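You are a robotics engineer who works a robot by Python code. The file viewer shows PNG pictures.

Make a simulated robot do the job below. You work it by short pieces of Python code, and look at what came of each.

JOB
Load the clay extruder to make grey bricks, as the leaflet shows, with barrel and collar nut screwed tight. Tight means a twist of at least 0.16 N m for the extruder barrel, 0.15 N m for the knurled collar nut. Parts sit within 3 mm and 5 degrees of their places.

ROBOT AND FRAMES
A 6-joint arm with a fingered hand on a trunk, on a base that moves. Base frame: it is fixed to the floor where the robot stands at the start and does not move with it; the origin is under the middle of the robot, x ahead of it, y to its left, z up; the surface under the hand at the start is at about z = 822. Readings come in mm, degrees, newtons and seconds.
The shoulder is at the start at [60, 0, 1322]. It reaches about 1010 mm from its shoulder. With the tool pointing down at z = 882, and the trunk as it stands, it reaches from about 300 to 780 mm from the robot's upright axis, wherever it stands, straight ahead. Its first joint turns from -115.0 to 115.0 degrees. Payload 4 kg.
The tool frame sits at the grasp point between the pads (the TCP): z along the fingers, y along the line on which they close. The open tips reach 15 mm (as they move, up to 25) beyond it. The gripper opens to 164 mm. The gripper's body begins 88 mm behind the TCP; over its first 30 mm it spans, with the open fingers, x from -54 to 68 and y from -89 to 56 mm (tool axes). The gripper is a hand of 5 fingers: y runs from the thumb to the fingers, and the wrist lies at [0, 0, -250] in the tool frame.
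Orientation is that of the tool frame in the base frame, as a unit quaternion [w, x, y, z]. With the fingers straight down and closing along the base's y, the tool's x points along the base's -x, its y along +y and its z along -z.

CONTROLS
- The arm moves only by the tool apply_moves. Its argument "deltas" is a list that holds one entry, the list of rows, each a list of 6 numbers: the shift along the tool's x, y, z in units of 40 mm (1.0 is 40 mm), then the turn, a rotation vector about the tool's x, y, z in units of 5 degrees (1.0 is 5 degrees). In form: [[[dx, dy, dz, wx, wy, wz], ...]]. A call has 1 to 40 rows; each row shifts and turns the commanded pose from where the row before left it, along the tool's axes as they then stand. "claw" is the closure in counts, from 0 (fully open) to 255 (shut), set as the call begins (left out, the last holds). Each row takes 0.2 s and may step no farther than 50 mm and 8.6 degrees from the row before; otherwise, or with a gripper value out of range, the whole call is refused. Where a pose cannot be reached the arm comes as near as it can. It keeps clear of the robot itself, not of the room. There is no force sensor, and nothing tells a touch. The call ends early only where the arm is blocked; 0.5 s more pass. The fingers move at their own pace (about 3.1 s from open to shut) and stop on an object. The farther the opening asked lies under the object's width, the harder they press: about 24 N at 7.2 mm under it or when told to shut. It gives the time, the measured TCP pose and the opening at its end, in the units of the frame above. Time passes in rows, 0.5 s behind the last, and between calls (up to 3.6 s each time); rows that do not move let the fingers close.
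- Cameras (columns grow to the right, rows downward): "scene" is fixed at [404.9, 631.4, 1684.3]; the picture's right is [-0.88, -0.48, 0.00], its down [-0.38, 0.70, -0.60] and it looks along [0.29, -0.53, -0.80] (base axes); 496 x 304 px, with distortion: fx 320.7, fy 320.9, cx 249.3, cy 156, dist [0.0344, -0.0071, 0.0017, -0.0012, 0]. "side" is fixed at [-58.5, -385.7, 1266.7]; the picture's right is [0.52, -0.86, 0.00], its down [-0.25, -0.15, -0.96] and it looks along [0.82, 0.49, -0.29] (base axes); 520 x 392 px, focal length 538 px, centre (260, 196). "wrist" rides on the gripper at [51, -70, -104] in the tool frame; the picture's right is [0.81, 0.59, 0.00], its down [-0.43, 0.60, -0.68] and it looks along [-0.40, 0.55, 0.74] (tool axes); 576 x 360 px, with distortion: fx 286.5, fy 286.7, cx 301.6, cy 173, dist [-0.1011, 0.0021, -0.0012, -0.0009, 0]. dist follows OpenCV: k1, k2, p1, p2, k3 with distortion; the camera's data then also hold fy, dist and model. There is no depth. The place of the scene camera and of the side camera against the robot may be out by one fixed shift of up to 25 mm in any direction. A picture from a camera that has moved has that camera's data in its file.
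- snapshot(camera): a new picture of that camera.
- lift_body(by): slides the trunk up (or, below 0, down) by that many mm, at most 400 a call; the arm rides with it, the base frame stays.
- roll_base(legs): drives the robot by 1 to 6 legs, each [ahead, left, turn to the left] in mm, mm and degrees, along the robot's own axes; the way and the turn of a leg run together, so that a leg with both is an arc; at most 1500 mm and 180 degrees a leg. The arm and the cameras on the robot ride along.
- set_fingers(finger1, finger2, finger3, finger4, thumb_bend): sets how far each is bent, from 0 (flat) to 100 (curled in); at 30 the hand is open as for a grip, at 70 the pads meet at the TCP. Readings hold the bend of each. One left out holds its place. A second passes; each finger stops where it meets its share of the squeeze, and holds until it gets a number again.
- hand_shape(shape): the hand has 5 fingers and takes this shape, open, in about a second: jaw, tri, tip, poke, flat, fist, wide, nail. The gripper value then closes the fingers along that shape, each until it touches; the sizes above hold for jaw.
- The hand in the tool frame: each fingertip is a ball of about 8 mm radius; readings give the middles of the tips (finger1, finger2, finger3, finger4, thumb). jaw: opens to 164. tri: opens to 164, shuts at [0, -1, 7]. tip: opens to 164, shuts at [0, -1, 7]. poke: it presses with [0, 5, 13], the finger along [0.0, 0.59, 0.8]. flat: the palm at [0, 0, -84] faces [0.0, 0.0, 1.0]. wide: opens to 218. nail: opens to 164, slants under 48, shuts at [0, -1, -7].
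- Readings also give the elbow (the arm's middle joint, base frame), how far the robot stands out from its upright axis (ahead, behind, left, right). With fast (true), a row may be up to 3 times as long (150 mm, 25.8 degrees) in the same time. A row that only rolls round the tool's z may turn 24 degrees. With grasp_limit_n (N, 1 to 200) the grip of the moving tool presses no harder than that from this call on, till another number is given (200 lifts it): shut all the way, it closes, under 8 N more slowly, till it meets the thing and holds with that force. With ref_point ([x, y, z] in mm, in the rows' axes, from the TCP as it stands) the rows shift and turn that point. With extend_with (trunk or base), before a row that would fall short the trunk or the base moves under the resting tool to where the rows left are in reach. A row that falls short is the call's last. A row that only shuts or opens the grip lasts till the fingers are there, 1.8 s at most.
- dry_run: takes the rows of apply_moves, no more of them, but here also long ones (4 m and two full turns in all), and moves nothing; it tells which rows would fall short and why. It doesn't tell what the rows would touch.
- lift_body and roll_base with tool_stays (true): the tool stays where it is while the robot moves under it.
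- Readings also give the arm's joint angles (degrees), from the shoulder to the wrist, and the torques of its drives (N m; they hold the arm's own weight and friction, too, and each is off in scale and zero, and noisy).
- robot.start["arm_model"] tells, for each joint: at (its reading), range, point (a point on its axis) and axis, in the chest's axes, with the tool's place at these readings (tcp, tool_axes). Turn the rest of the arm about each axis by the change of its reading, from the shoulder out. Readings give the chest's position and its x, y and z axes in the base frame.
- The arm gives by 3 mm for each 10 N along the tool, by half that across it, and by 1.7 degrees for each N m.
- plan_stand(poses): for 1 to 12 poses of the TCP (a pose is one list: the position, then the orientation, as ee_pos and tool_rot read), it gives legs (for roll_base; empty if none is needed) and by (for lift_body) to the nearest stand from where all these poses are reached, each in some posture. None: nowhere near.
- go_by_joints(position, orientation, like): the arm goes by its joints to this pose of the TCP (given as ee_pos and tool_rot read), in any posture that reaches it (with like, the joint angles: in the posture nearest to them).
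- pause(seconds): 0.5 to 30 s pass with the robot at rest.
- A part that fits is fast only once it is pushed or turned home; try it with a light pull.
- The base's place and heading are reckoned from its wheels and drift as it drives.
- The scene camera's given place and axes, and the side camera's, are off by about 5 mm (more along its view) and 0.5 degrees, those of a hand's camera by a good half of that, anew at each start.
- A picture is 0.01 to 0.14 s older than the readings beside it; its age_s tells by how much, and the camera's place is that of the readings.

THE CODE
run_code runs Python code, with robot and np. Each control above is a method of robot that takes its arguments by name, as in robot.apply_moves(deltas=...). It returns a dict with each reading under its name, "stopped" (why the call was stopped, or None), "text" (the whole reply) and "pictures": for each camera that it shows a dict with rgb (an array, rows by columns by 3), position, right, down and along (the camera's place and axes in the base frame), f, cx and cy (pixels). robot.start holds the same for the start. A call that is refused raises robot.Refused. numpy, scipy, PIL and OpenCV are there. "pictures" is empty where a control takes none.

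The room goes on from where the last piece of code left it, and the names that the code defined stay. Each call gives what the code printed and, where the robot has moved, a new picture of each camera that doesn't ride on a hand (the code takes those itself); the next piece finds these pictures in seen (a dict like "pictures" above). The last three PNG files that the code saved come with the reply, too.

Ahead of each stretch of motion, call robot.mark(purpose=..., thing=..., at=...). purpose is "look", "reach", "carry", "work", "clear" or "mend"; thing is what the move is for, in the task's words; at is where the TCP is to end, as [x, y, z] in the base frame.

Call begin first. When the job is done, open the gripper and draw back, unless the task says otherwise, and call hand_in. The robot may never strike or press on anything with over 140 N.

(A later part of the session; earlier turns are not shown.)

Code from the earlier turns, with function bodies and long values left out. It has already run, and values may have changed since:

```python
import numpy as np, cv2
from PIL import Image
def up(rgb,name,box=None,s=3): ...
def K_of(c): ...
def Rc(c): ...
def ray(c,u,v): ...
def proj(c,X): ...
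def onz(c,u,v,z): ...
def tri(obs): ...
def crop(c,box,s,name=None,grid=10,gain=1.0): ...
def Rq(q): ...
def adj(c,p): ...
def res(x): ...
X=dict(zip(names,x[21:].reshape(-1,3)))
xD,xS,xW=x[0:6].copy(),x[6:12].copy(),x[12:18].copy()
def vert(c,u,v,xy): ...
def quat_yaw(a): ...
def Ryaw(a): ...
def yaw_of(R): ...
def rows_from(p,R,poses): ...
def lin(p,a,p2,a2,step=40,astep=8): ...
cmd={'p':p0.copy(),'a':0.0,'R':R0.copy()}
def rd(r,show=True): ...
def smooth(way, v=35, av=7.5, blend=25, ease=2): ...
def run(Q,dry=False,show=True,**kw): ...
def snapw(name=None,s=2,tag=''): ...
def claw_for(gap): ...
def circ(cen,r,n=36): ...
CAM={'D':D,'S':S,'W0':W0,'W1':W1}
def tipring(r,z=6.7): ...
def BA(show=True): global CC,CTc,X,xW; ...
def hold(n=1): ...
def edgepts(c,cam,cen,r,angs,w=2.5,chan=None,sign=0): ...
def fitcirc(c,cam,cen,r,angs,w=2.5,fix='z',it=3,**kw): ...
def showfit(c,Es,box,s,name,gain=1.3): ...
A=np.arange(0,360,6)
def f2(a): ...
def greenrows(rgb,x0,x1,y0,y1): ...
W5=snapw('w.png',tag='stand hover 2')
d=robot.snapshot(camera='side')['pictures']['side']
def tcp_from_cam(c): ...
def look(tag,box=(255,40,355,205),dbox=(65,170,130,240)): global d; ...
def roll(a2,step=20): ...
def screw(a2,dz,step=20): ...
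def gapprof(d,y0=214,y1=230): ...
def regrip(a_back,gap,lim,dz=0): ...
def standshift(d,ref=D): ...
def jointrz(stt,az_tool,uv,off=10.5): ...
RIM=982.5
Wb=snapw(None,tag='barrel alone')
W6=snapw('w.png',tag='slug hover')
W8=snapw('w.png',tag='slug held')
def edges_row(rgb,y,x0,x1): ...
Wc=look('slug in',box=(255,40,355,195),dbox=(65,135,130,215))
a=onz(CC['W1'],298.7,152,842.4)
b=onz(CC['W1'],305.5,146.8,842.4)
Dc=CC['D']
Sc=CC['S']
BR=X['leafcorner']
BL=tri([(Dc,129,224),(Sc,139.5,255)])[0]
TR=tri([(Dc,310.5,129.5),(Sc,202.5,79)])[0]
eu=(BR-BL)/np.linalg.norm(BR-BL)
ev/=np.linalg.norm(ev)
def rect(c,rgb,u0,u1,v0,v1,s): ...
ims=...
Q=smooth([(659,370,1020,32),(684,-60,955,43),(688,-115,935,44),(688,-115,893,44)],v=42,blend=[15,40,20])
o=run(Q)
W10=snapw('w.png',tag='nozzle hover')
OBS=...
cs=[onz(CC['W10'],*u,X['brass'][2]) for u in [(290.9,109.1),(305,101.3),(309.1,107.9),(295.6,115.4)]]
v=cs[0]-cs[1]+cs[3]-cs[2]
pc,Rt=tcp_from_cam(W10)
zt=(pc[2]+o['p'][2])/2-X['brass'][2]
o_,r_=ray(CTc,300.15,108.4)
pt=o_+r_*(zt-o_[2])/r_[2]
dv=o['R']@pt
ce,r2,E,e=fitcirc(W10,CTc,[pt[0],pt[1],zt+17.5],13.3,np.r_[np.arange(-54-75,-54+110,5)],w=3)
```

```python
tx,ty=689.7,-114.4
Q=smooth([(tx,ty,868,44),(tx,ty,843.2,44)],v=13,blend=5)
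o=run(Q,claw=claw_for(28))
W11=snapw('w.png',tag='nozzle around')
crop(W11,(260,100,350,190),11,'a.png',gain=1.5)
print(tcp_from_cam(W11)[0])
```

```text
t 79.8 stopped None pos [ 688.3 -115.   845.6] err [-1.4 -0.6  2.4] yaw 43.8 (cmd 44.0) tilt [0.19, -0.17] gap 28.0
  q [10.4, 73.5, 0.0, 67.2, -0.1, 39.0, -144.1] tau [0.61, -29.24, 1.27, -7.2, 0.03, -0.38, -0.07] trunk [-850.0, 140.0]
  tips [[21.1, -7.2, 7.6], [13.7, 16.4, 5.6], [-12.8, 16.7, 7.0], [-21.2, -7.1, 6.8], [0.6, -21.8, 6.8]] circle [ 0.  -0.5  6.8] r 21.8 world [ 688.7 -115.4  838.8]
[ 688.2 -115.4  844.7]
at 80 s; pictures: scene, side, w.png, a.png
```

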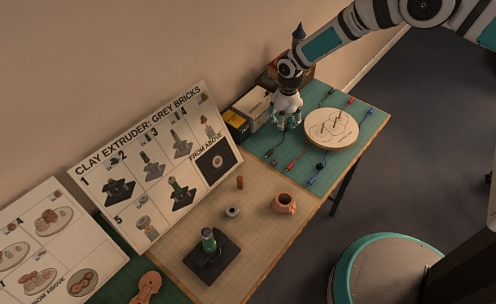

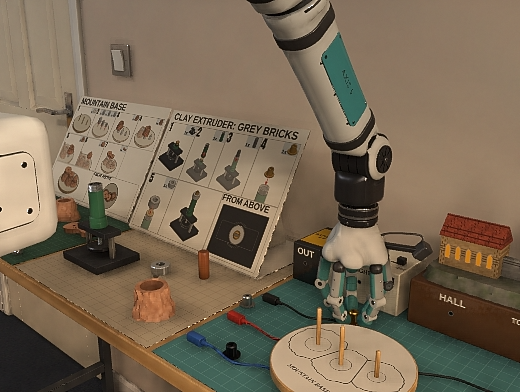

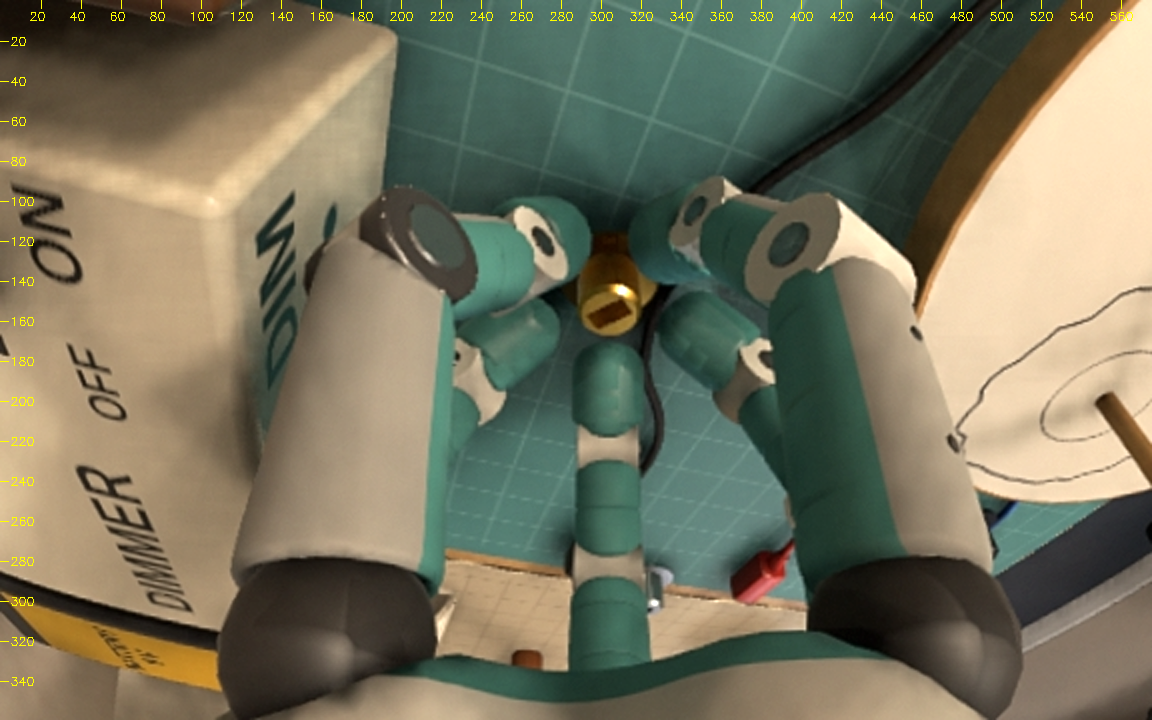

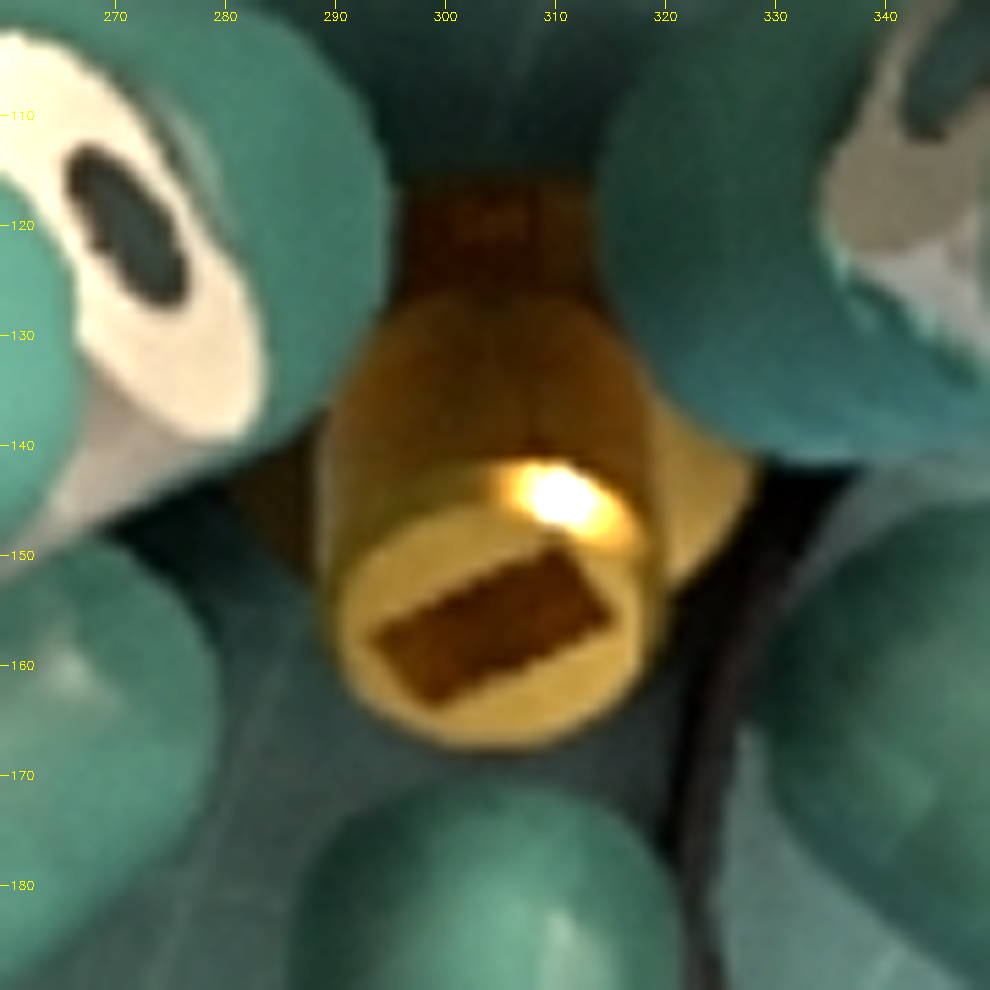

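```python
o=run(np.array([[tx,ty,841.0,44]]),show=False)
o=run(hold(1),claw=255,grasp_limit_n=8)
W12=snapw('w.png',tag='nozzle held')
crop(W12,(260,100,350,190),11,'a.png',gain=1.5)
print(tcp_from_cam(W12)[0])
```

```text
t 81.6 stopped None pos [ 688.4 -114.6  842.8] err [-1.3 -0.2  1.8] yaw 43.8 (cmd 44.0) tilt [0.15, -0.06] gap 10.7
  q [10.4, 73.9, 0.0, 66.9, 0.0, 39.0, -144.2] tau [0.1, -29.15, 1.37, -7.2, -0.1, -0.39, 0.06] trunk [-850.0, 140.0]
  tips [[14.1, -4.7, 6.7], [9.3, 12.6, 7.0], [-8.1, 11.2, 6.9], [-13.3, -4.3, 6.6], [-0.4, -13.2, 5.3]] circle [0.8 0.7 6.5] r 14.3 world [ 687.4 -114.6  836.3]
[ 688.1 -115.   841.7]
at 82 s; pictures: scene, side, w.png, a.png
```

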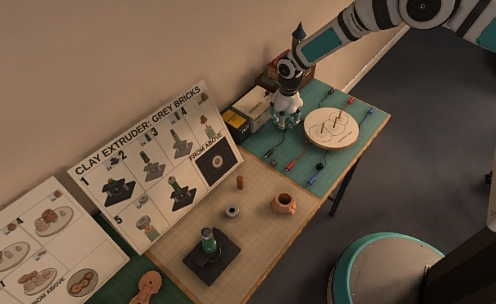

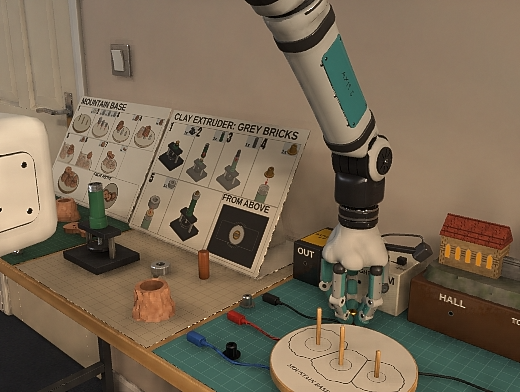

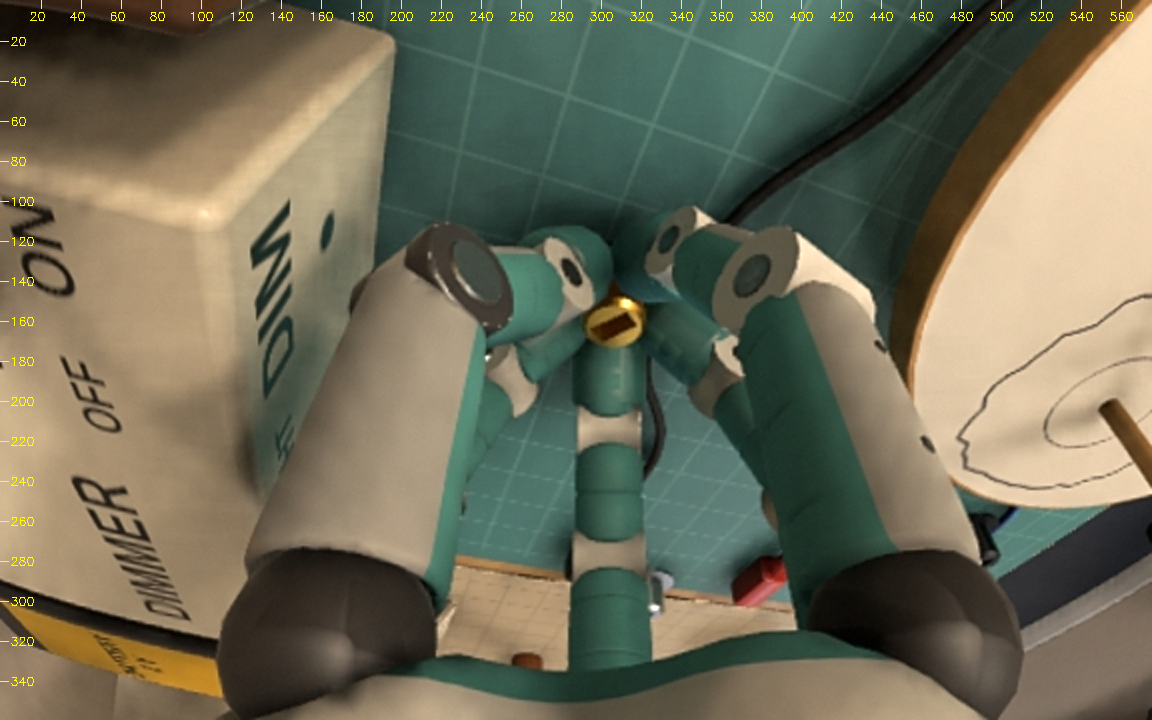

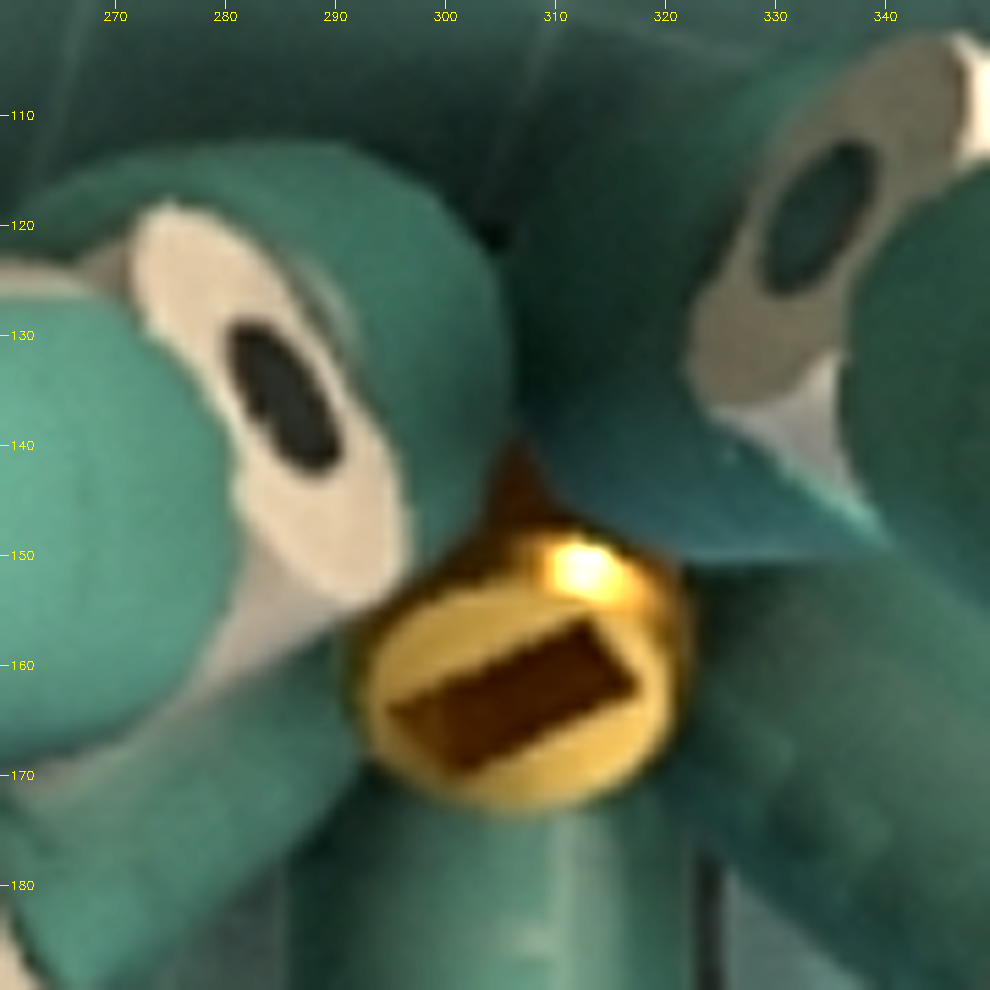

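```python
def slot_tool(cor,z):
    cs=[onz(CTc,*u,z) for u in cor];v=cs[0]-cs[1]+cs[3]-cs[2];return np.mean(cs,0),v/2
cor=[((x+.0)/11-.5+260,(y+.0)/11-.5+100) for x,y in [(384,710),(590,617),(641,690),(452,779)]]
cn,vs=slot_tool(cor,0.6);vw=Ryaw(44)@vs;sl=np.degrees(np.arctan2(vw[1],vw[0]));print(cn,sl,np.linalg.norm(vs))
ay=44+(78.7-sl);print('place yaw',ay)
off=Ryaw(ay)@np.r_[cn[:2],0];print(off)
robot.mark(purpose='carry',thing='brass nozzle',at=[654.2-off[0],413.4-off[1],1002.5])
px,py=655.3-off[0],413.3-off[1]
Q=smooth([(tx,ty,935,44),(675,100,1020,60),(658,380,1048,ay-2),(px,py,1046,ay),(px,py,1036,ay)],v=42,blend=[40,80,15,5]);print(Q,run(Q,dry=True))
o=run(Q)
W13=look('nozzle over barrel',box=(255,40,355,195),dbox=(65,135,130,215))
```

```text
[0.4 1.4 0.6] 39.505977432761846 10.22122035273179
place yaw 83.19402256723816
[-1.5 -0.2  0. ]
[[ 689.7 -114.4  854.3   44. ]
 [ 689.7 -114.4  880.9   44. ]
 [ 689.4 -109.7  920.2   44.4]
 [ 687.5  -82.   947.6   46.4]
 [ 684.9  -45.1  962.5   49.2]
 [ 682.4   -8.   977.2   51.9]
 [ 679.9   29.   991.8   54.7]
 [ 677.3   66.6 1005.    57.5]
 [ 674.8  105.  1015.5   60.4]
 [ 672.4  144.1 1023.3   63.3]
 [ 669.9  183.6 1028.4   66.3]
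 [ 667.5  223.3 1032.3   69.3]
 [ 665.1  262.9 1036.3   72.3]
 [ 662.7  302.6 1040.3   75.3]
 [ 660.3  342.2 1044.2   78.3]
 [ 658.   381.9 1047.4   81.3]
 [ 657.   408.5 1046.3   82.9]
 [ 656.8  413.5 1036.    83.2]] every row is in reach
fingertips at the last pose, as now bent (base frame): [[659.0, 398.0, 1028.0], [643.0, 405.0, 1028.0], [646.0, 422.0, 1028.0], [661.0, 425.0, 1028.0], [669.0, 411.0, 1029.0]]
t 85.7 stopped None pos [ 654.8  412.3 1034.2] err [-2.  -1.2 -1.8] yaw 83.2 (cmd 83.2) tilt [0.16, -0.01] gap 10.7
  q [-34.7, 66.5, 0.0, 49.2, 0.0, 64.1, -138.5] tau [0.55, -31.91, 1.35, -8.77, 0.15, -0.33, 0.06] trunk [-850.0, 140.0]
  tips [[14.1, -4.7, 6.7], [7.9, 11.5, 6.7], [-8.1, 11.2, 6.9], [-13.3, -4.3, 6.6], [-0.4, -13.2, 5.3]] circle [0.4 0.1 6.4] r 14.0 world [ 654.7  411.9 1027.8]
  tcp by cam [ 655.1  411.7 1034.4] err [-1.7 -1.8 -1.6] yaw 83.20 [0.07, -0.02]
at 86 s; pictures: scene, side, look.png
```

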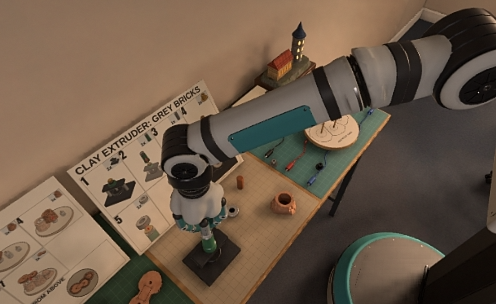

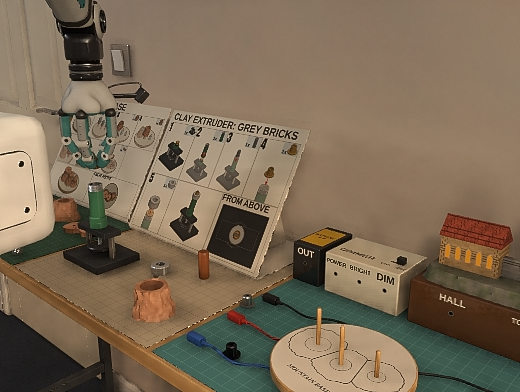

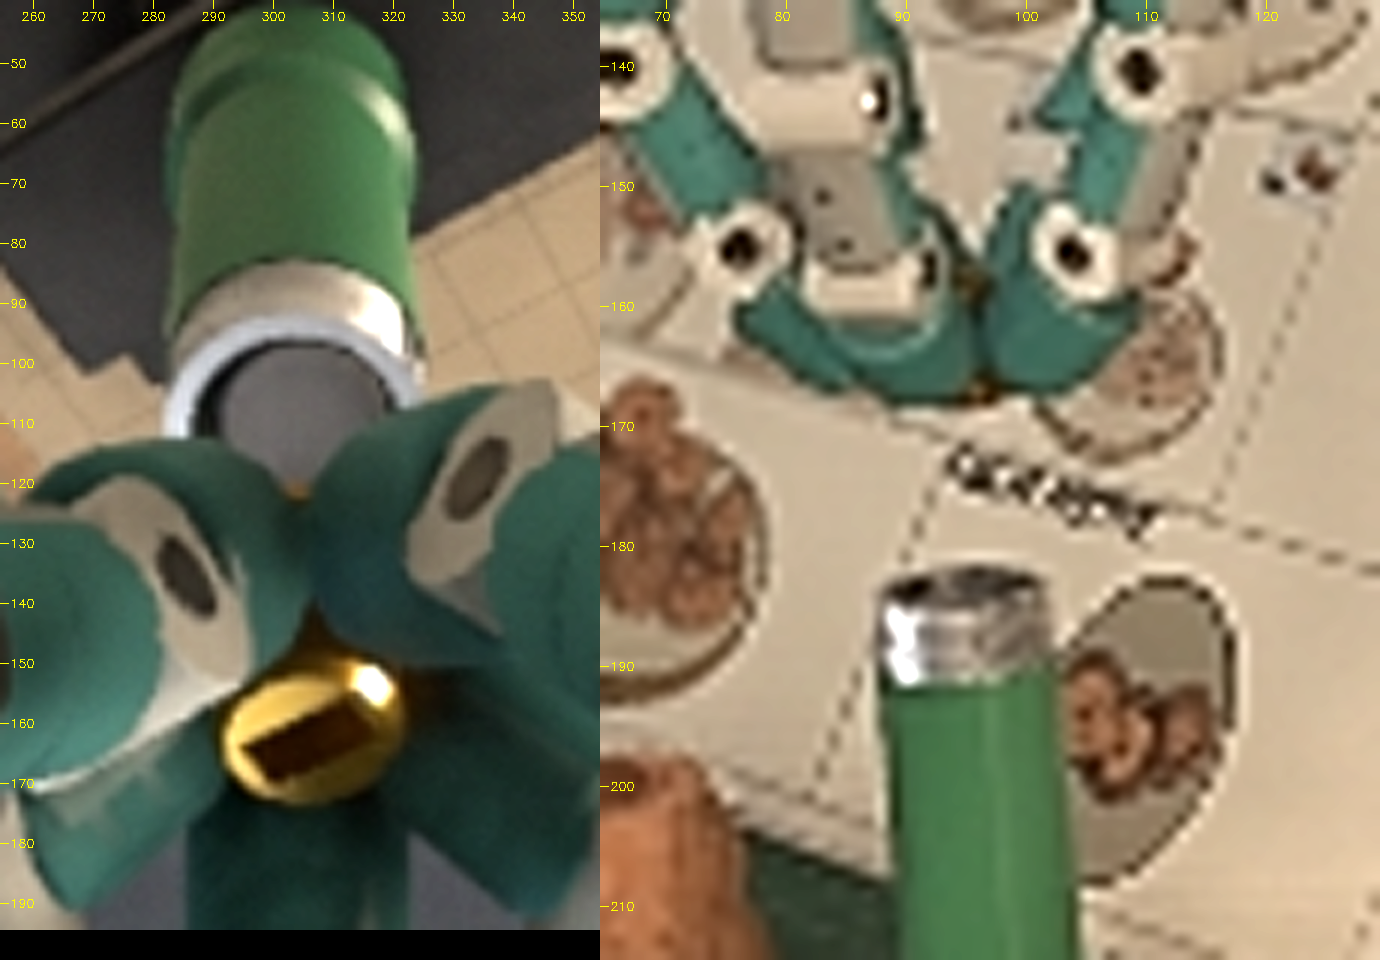

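```python
zt=1034.3-RIM
for r_ in (11,13.8):
    ce,r2,E,e=fitcirc(W13,CTc,[0.5,0,zt],r_,np.arange(-54-70,-54+61,5),w=3,fix='zr');print('rim in tool',f2(ce),f2(e),'world',f2(o['R']@ce))
ce,r2,E,e=fitcirc(W13,CTc,[0.4,1.2,0.6],6.8,np.arange(-54+60,-54+300,6),w=2);print('nozzle top',f2(ce),f2(r2),f2(e),f2(o['R']@ce))
ce,r2,E,e=fitcirc(W12,CTc,[0.4,1.2,0.6],6.8,np.arange(-54+60,-54+300,6),w=2);print('nozzle top at pick',f2(ce),f2(r2),f2(e))
ce,r2,E,e=fitcirc(W11,CTc,[0,0,3.4],6.8,np.arange(-54+60,-54+300,6),w=2);print('nozzle top free',f2(ce),f2(r2),f2(e))
e_=np.array([np.cos(np.radians(-54)),np.sin(np.radians(-54)),0])
for z in (17,18,19,20,22): print(z,proj(CTc,np.array([0.4,1.2,z])+13.4*e_),proj(CTc,np.array([0,0,z+2.8])+13.4*e_))
crop(W13,(275,105,340,180),14,'a.png',gain=1.7)
print([ (onz(adj(W13,xW),*u,898).round(1).tolist()) for u in [(255.5,65),(283,47.5)]])
```

```text
rim in tool [1.63, 1.67, 51.8] 0.4 world [-1.7, -1.43, -51.8]
rim in tool [2.21, -1.72, 51.8] 0.3 world [1.59, -2.41, -51.8]
nozzle top [0.1, 1.43, 0.6] 6.81 0.2 [-1.43, 0.07, -0.6]
nozzle top at pick [0.45, 1.46, 0.6] 6.79 0.12
nozzle top free [0.5, -0.5, 3.4] 6.9 0.08
17 [[306.  121.2]] [[303.9 116.9]]
18 [[306.  120.1]] [[303.9 115.9]]
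19 [[305.9 119. ]] [[303.9 114.9]]
20 [[305.9 118. ]] [[303.8 113.8]]
22 [[305.8 115.9]] [[303.8 111.8]]
[[678.5, 445.6, 898.0], [672.9, 417.6, 898.0]]
at 86 s; pictures: a.png
```

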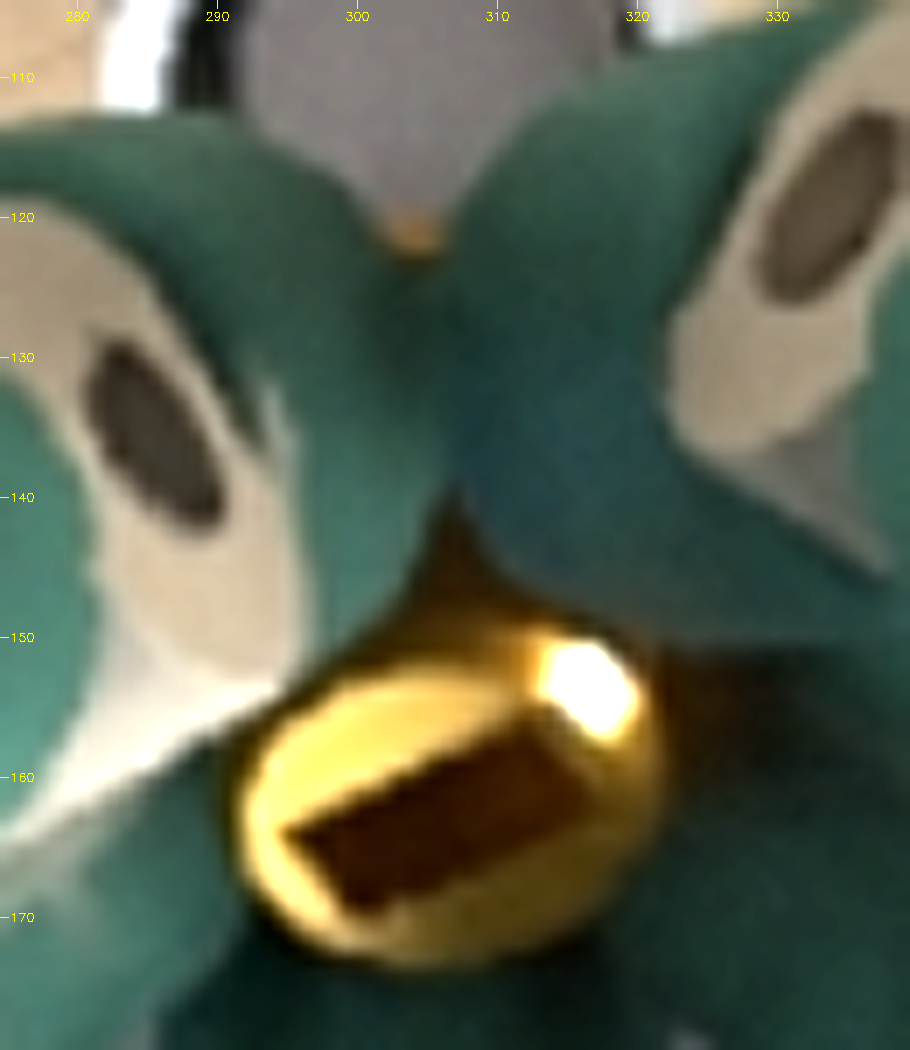

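```python
ce1,r2,E1,e=fitcirc(W13,CTc,[-0.5,1,zt],11,np.arange(-54-80,-54+66,5),w=2.5,fix='zr',chan=[1,1,1],sign=1);print('inner',f2(ce1),f2(e),f2(o['R']@ce1))
ce2,r2,E2,e=fitcirc(W13,CTc,[-0.5,1,zt],13.8,np.arange(-54-85,-54+30,5),w=2.5,fix='zr',chan=[0,0,1],sign=-1);print('outer',f2(ce2),f2(e),f2(o['R']@ce2))
showfit(W13,[E1,E2],(270,75,340,130),14,'a.png',gain=1.1)
# same measure in the earlier pictures of the bare rim, for the bias
for Wk in (Wb,Wc):
    pc,Rt=tcp_from_cam(Wk);ce,r2,E,e=fitcirc(Wk,CTc,[0,0,pc[2]-RIM],11,np.arange(-54+60,-54+300,6),w=4,fix='r',chan=[1,1,1],sign=1);print(f2(ce),f2(e),f2(pc+Rt@ce))
```

```text
inner [-1.02, 2.19, 51.8] 0.07 [-1.9, 1.26, -51.81]
outer [-1.45, 2.39, 51.8] 0.13 [-2.05, 1.72, -51.81]
[0.21, 1.24, 30.22] 0.07 [654.3, 414.65, 982.99]
[-0.35, 0.45, 33.43] 0.1 [655.23, 414.06, 983.53]
at 86 s; pictures: a.png
```

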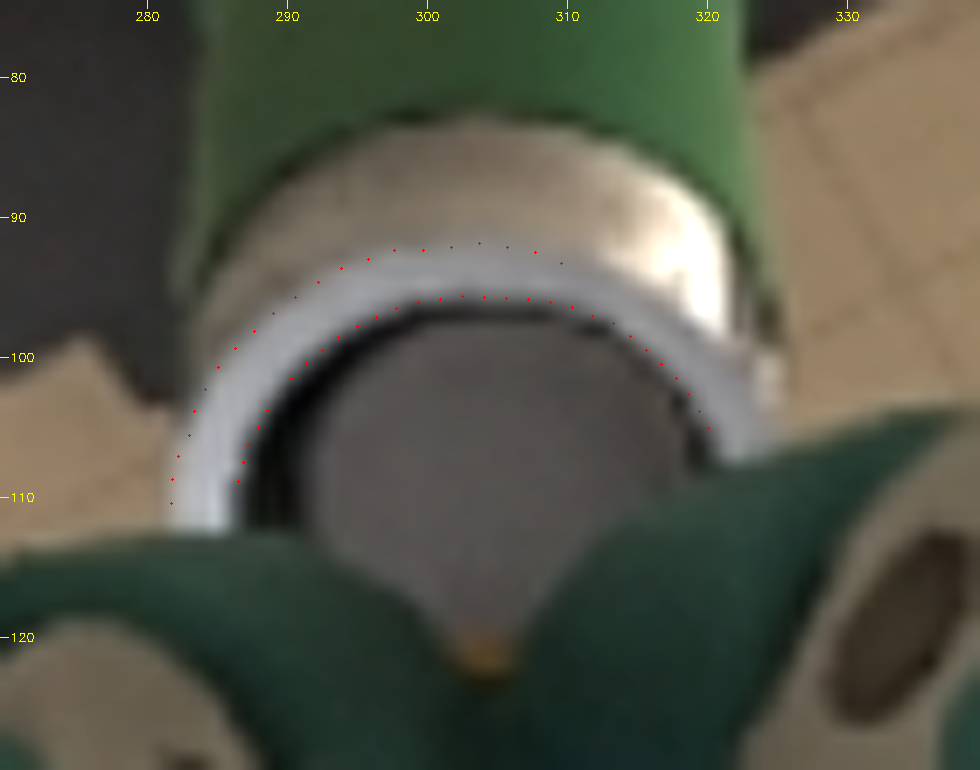

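```python
px,py=cmd['p'][0]-0.1,cmd['p'][1]+1.25
Q=np.array([[px,py,z,ay] for z in (1031,1023,1015,1009,1005.5,1003.5,1002.2)])
o=run(Q)
W14=look('nozzle on rim',box=(255,40,355,195),dbox=(65,150,130,230))
ce,r2,E,e=fitcirc(W14,CTc,[0.4,1.2,0.6],6.8,np.arange(-54+60,-54+300,6),w=2);print('nozzle top',f2(ce),f2(r2),f2(e))
```

```text
t 87.2 stopped None pos [ 656.1  414.4 1001.9] err [-0.6 -0.4 -0.3] yaw 83.0 (cmd 83.2) tilt [0.16, -0.01] gap 10.7
  q [-34.8, 70.0, 0.0, 47.4, 0.0, 62.3, -138.4] tau [0.26, -30.69, 0.82, -8.12, -0.02, -0.57, 0.08] trunk [-850.0, 140.0]
  tips [[13.7, -4.4, 7.5], [7.9, 11.5, 6.7], [-8.1, 11.2, 6.9], [-13.3, -4.3, 6.6], [-0.4, -13.2, 5.3]] circle [0.2 0.2 6.6] r 13.9 world [655.9 414.2 995.3]
  tcp by cam [ 655.4  414.1 1001. ] err [-1.3 -0.7 -1.2] yaw 83.16 [0.19, -0.02]
nozzle top [0.18, 1.43, 0.6] 6.86 0.18
at 87 s; pictures: scene, side, look.png
```

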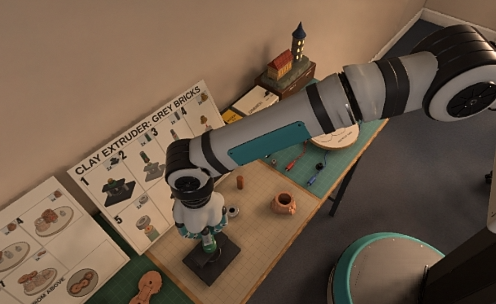

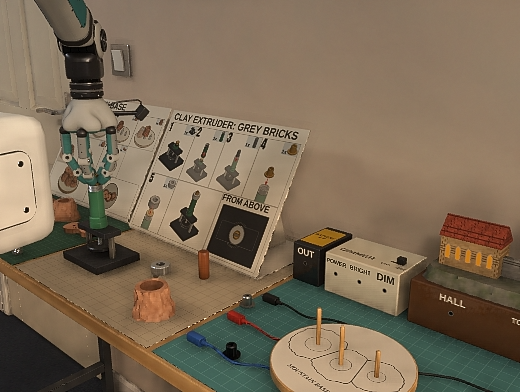

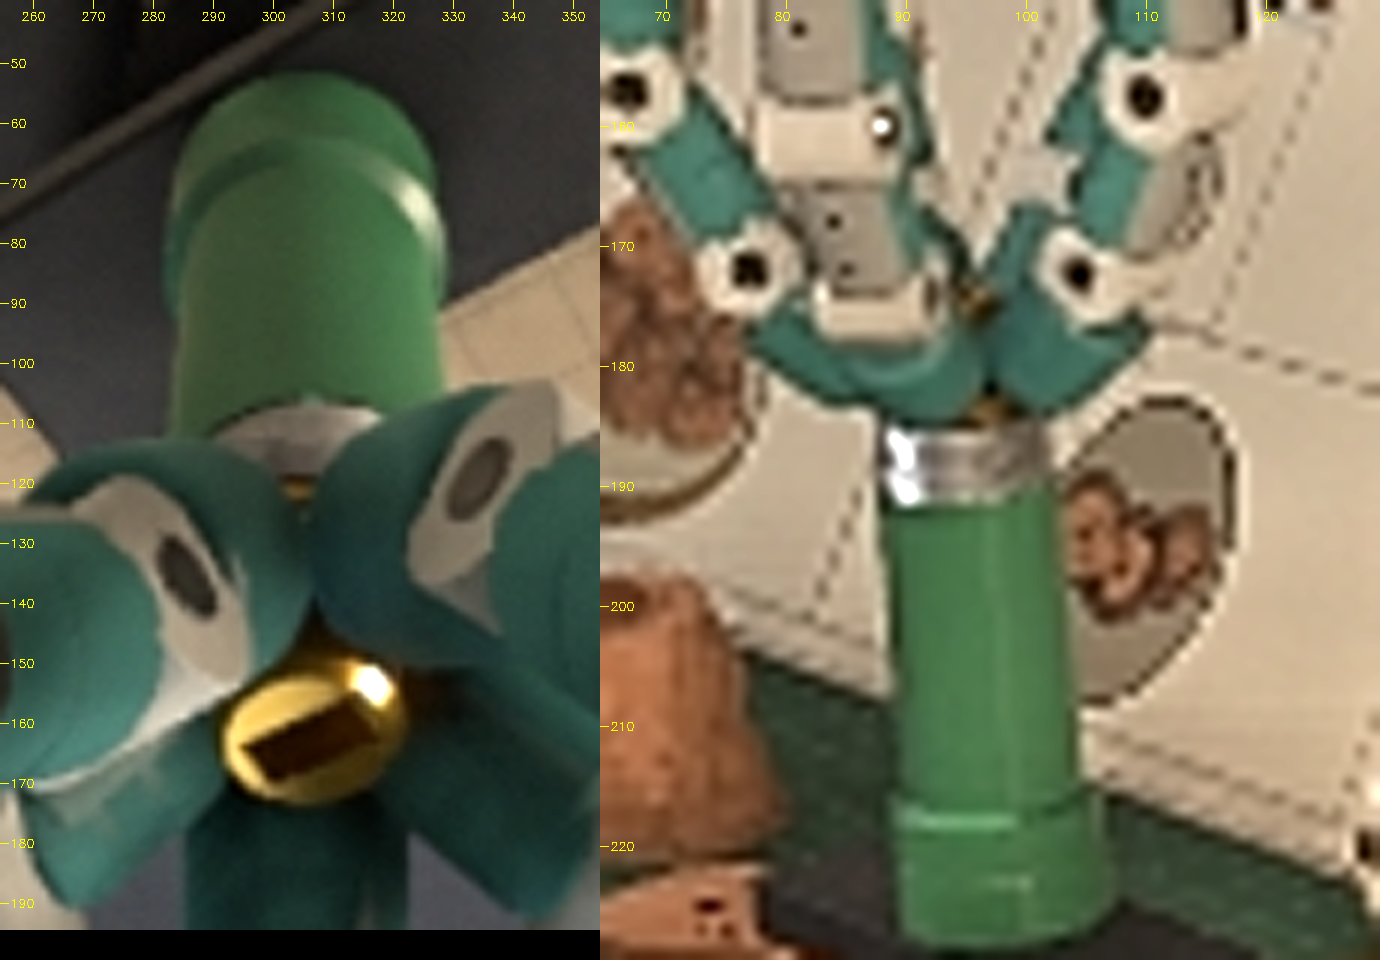

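```python
o=run(np.array([[px,py,1001.3,ay]]))
robot.mark(purpose='clear',thing='brass nozzle',at=[px,py,1036])
Q=np.r_[hold(4),[[px,py,z,ay] for z in (1007,1017,1028,1036)]]
o=run(Q,claw=claw_for(60))
W15=look('nozzle set',box=(255,40,355,195),dbox=(65,150,130,230))
crop(W15,(270,85,340,150),14,'a.png',gain=1.4)
```

```text
t 87.6 stopped None pos [ 655.7  414.5 1000.4] err [-1.  -0.3 -0.9] yaw 83.0 (cmd 83.2) tilt [0.16, -0.01] gap 10.7
  q [-34.8, 70.0, 0.0, 47.5, 0.0, 62.2, -138.4] tau [1.21, -30.24, 0.89, -8.57, -0.13, -0.5, -0.07] trunk [-850.0, 140.0]
  tips [[13.7, -4.4, 7.5], [7.4, 11.8, 6.1], [-8.1, 11.2, 6.9], [-13.3, -4.3, 6.6], [-0.4, -13.2, 5.3]] circle [0.2 0.2 6.5] r 13.9 world [655.5 414.3 993.9]
t 91.0 stopped None pos [ 656.   415.3 1034.8] err [-0.7  0.5 -1.2] yaw 83.0 (cmd 83.2) tilt [0.25, 0.07] gap 60.5
  q [-34.8, 67.0, 0.0, 48.1, 0.0, 64.6, -138.3] tau [0.37, -30.57, 1.14, -8.38, 0.04, -0.33, 0.0] trunk [-850.0, 140.0]
  tips [[36.4, -11.9, 6.4], [23.0, 30.7, 5.5], [-21.9, 30.3, 6.6], [-36.4, -11.6, 5.7], [0.3, -38.3, 5.4]] circle [ 0.3 -0.3  5.9] r 38.1 world [ 656.3  415.  1028.9]
  tcp by cam [ 656.3  415.4 1035.7] err [-0.4  0.6 -0.3] yaw 83.18 [0.17, 0.16]
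at 91 s; pictures: scene, side, look.png, a.png
```

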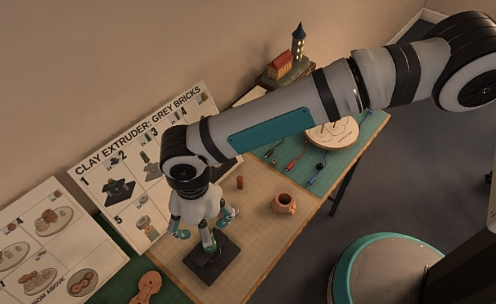

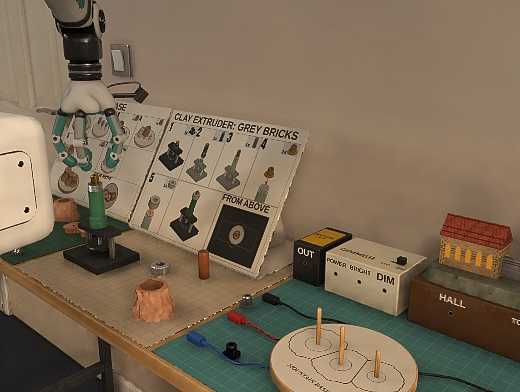

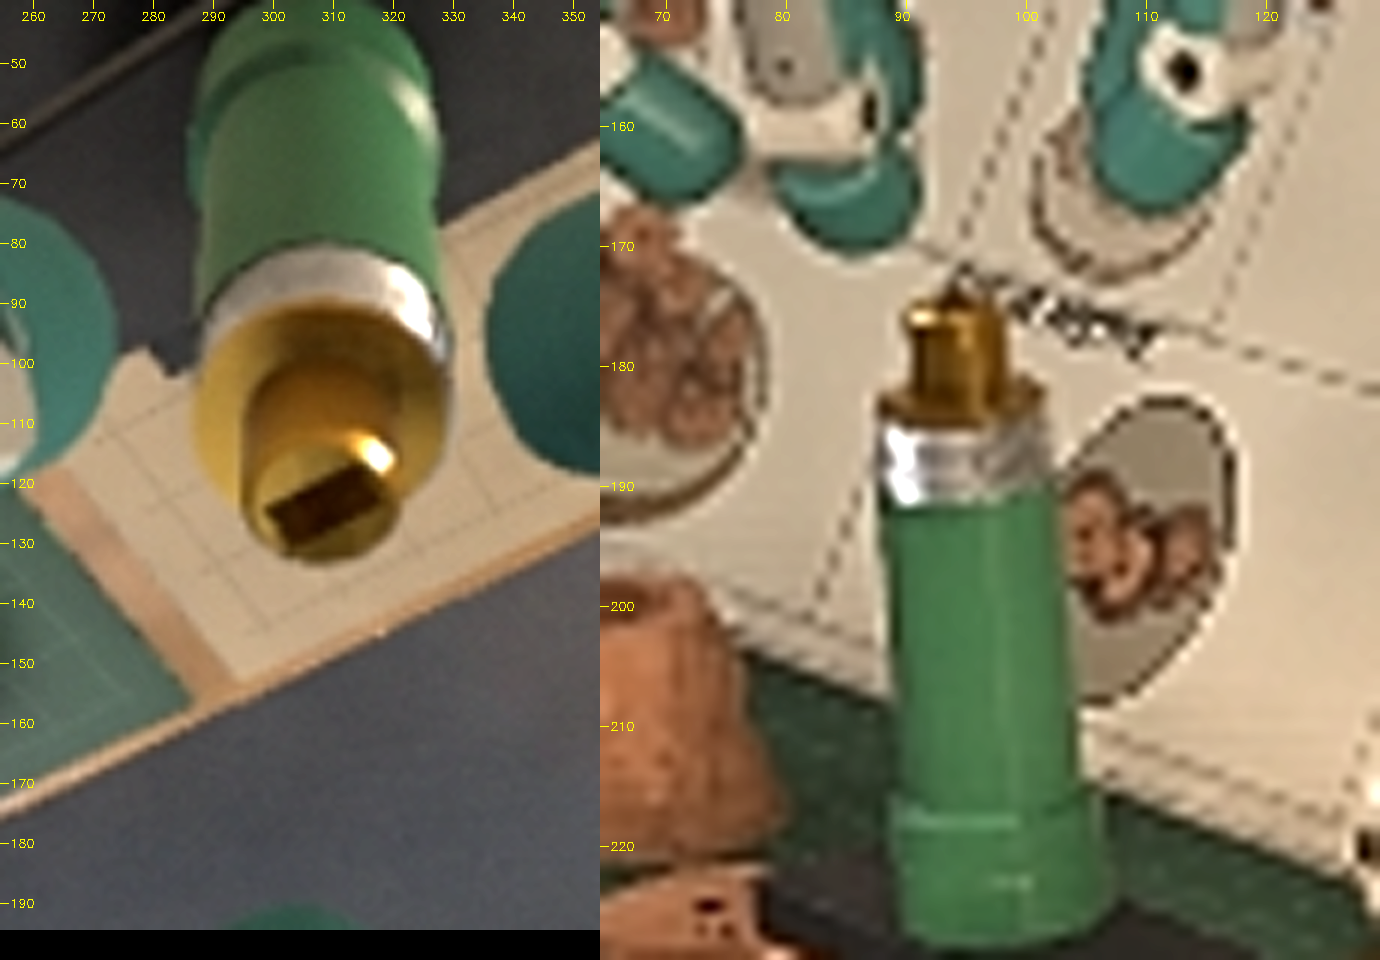

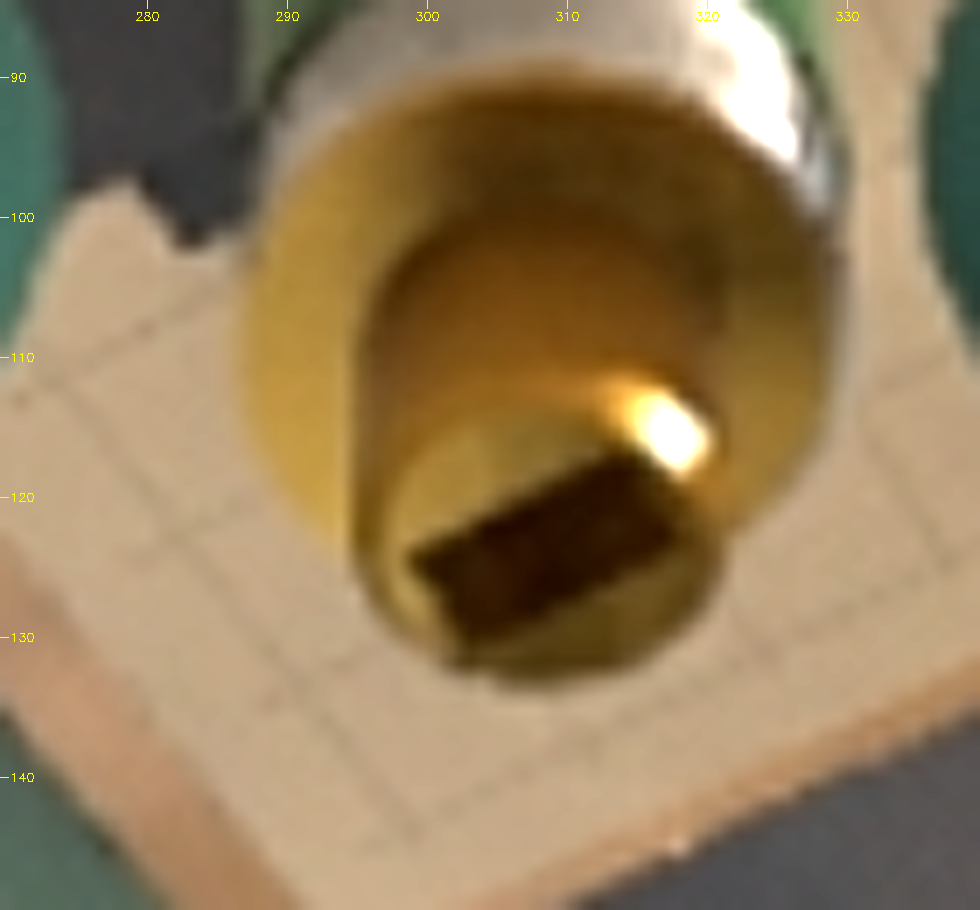

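```python
robot.mark(purpose='reach',thing='knurled collar nut',at=[674.4,273.1,839])
Q=smooth([(672,290,1032,91),(675.8,273.3,960,95),(675.8,273.3,893,96)],v=36,blend=[35,30]);print(Q,run(Q,dry=True))
o=run(Q)
W16=snapw('w.png',tag='collar hover')
crop(W16,(255,55,355,150),11,'a.png',gain=1.2)
```

```text
[[ 658.   404.1 1035.7   83.9]
 [ 660.6  382.9 1035.    85.2]
 [ 664.5  351.  1034.    87.2]
 [ 668.4  319.1 1032.7   89.2]
 [ 672.1  291.5 1018.5   91.5]
 [ 674.3  280.   988.9   93.4]
 [ 675.5  274.7  957.2   94.8]
 [ 675.8  273.3  925.1   95.5]
 [ 675.8  273.3  903.7   95.8]
 [ 675.8  273.3  893.    96. ]] every row is in reach
fingertips at the last pose, as now bent (base frame): [[690.0, 238.0, 886.0], [646.0, 246.0, 886.0], [643.0, 291.0, 886.0], [683.0, 309.0, 886.0], [713.0, 276.0, 886.0]]
t 93.5 stopped None pos [674.9 272.6 890.8] err [-0.9 -0.7 -2.2] yaw 95.7 (cmd 96.0) tilt [0.16, 0.01] gap 60.3
  q [-23.9, 72.0, 0.0, 61.4, 0.0, 46.3, -161.8] tau [0.29, -30.74, 1.36, -7.41, -0.09, -0.51, 0.08] trunk [-850.0, 140.0]
  tips [[36.4, -11.9, 6.4], [23.0, 30.7, 5.5], [-21.9, 30.3, 6.6], [-36.4, -11.6, 5.7], [0.3, -38.3, 5.4]] circle [ 0.3 -0.3  5.9] r 38.1 world [675.2 272.4 884.9]
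at 93 s; pictures: scene, side, w.png, a.png
```

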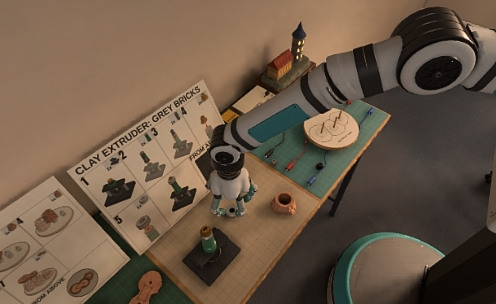

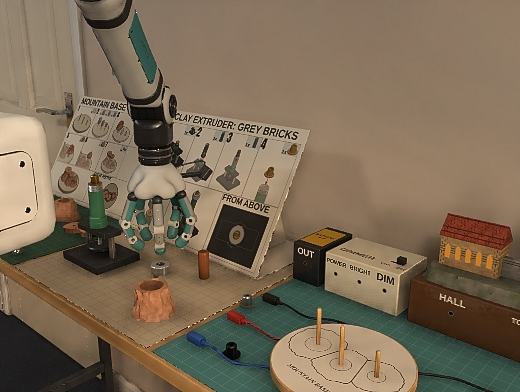

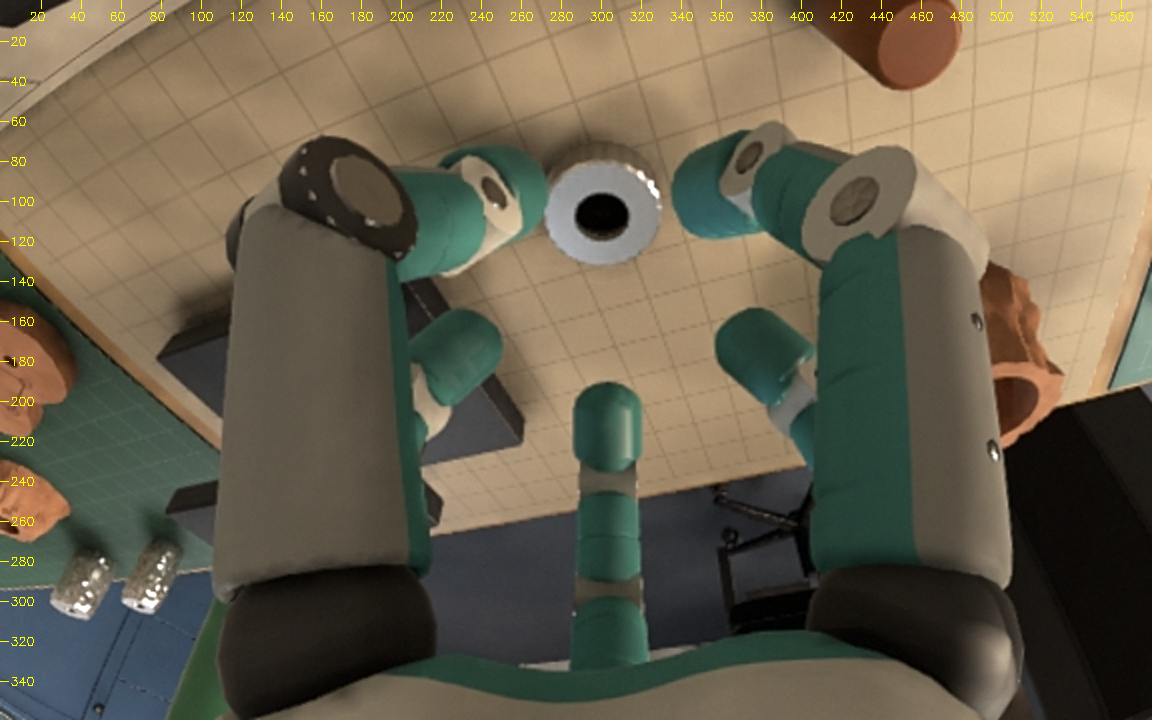

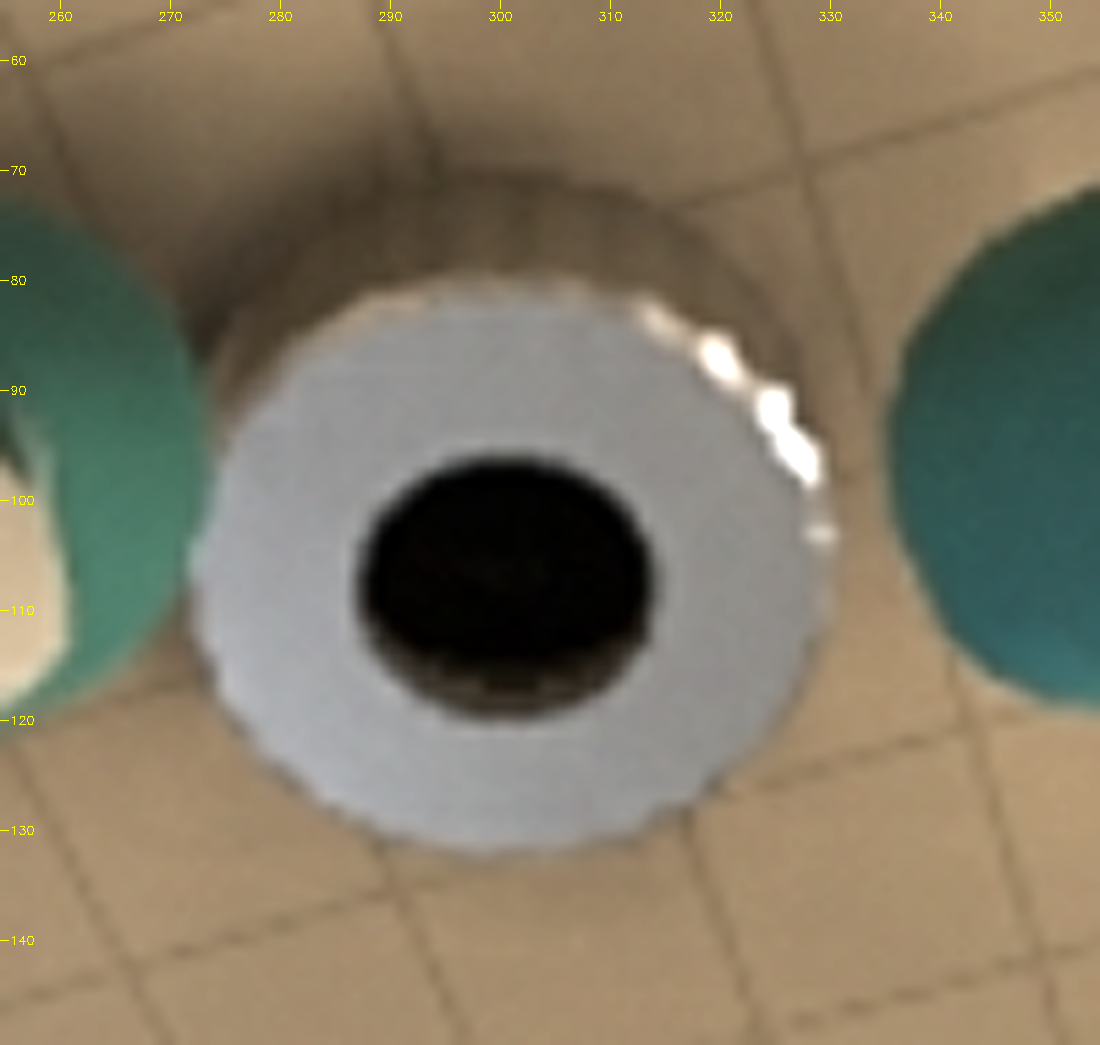

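```python
cam=adj(W16,xW)
ce,r2,E,e=fitcirc(W16,cam,[674.6,274,837.1],8.6,A,w=3,chan=[1,1,1],sign=1);print('hole',f2(ce),f2(r2),f2(e));uc=proj(cam,ce)[0];print(uc)
CAM['W16']=W16;OBS+=[('collar','W16',tuple(uc),.3),('orange','W16',(458,20.5),1.0)]
BA(show=False);print(X['collar'])
pc,Rt=tcp_from_cam(W16);print(pc)
zt=(pc[2]+o['p'][2])/2-X['collar'][2]
o_,r_=ray(CTc,*uc);pt=o_+r_*(zt-o_[2])/r_[2];dv=o['R']@pt;print(pt,dv)
ce,r2,E,e=fitcirc(W16,CTc,pt,18.2,np.arange(-54+100,-54+260,5),w=2.5,chan=[-1,0,1],sign=-1);print('outer',f2(ce),f2(r2),f2(e))
for z in (11,12,13,14,15,16): print(z,proj(CTc,pt+[0,0,z]+19*e_))
print(proj(CTc,pt+[0,0,1]+19*e_),proj(CTc,pt+18*e_))
```

```text
hole [672.06, 274.69, 837.1] 8.63 0.07
[300.5 108.4]
cost 28.0 xW [-1.54, -0.75, -3.65, 0.09, -0.32, -0.01] sd [0.59, 0.5, 0.8, 0.14, 0.16, 0.14]
[673.4 273.6 837.9]
[673.2 272.  892.9]
[-2.   0.2 53.9] [ -0.3   2.  -53.9]
outer [-1.87, -0.07, 53.91] 18.45 0.11
11 [[300.5  72.5]]
12 [[300.5  71.8]]
13 [[300.5  71.1]]
14 [[300.5  70.5]]
15 [[300.5  69.9]]
16 [[300.5  69.2]]
[[300.6  79.4]] [[300.6  81.7]]
at 93 s; pictures: none, as the robot has not moved
```

```python
tx,ty=675.5,275.3
Q=smooth([(tx,ty,868,96),(tx,ty,840.5,96)],v=13,blend=5)
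o=run(Q,claw=claw_for(50))
W17=snapw('w.png',tag='collar around')
pc,Rt=tcp_from_cam(W17);print(pc)
ce,r2,E,e=fitcirc(W17,CTc,[0,0,1.5],8.63,A,w=4,fix='r',chan=[1,1,1],sign=1);print('hole in tool',f2(ce),f2(e))
```

```text
t 95.1 stopped None pos [675.8 273.9 840.1] err [ 0.3 -1.4 -0.4] yaw 95.7 (cmd 96.0) tilt [0.24, 0.09] gap 51.5
  q [-24.0, 79.6, 0.0, 54.9, 0.0, 45.3, -161.7] tau [-0.2, -30.28, 1.52, -6.98, 0.02, -0.39, 0.12] trunk [-850.0, 140.0]
  tips [[30.4, -10.1, 6.0], [20.4, 27.0, 5.4], [-19.1, 27.1, 6.7], [-31.5, -10.2, 7.2], [0.6, -33.0, 5.9]] circle [-0.2  0.4  6.2] r 33.0 world [675.4 274.1 833.9]
[674.4 273.6 841.4]
hole in tool [-0.11, 1.39, 2.45] 0.09
at 95 s; pictures: scene, side, w.png
```

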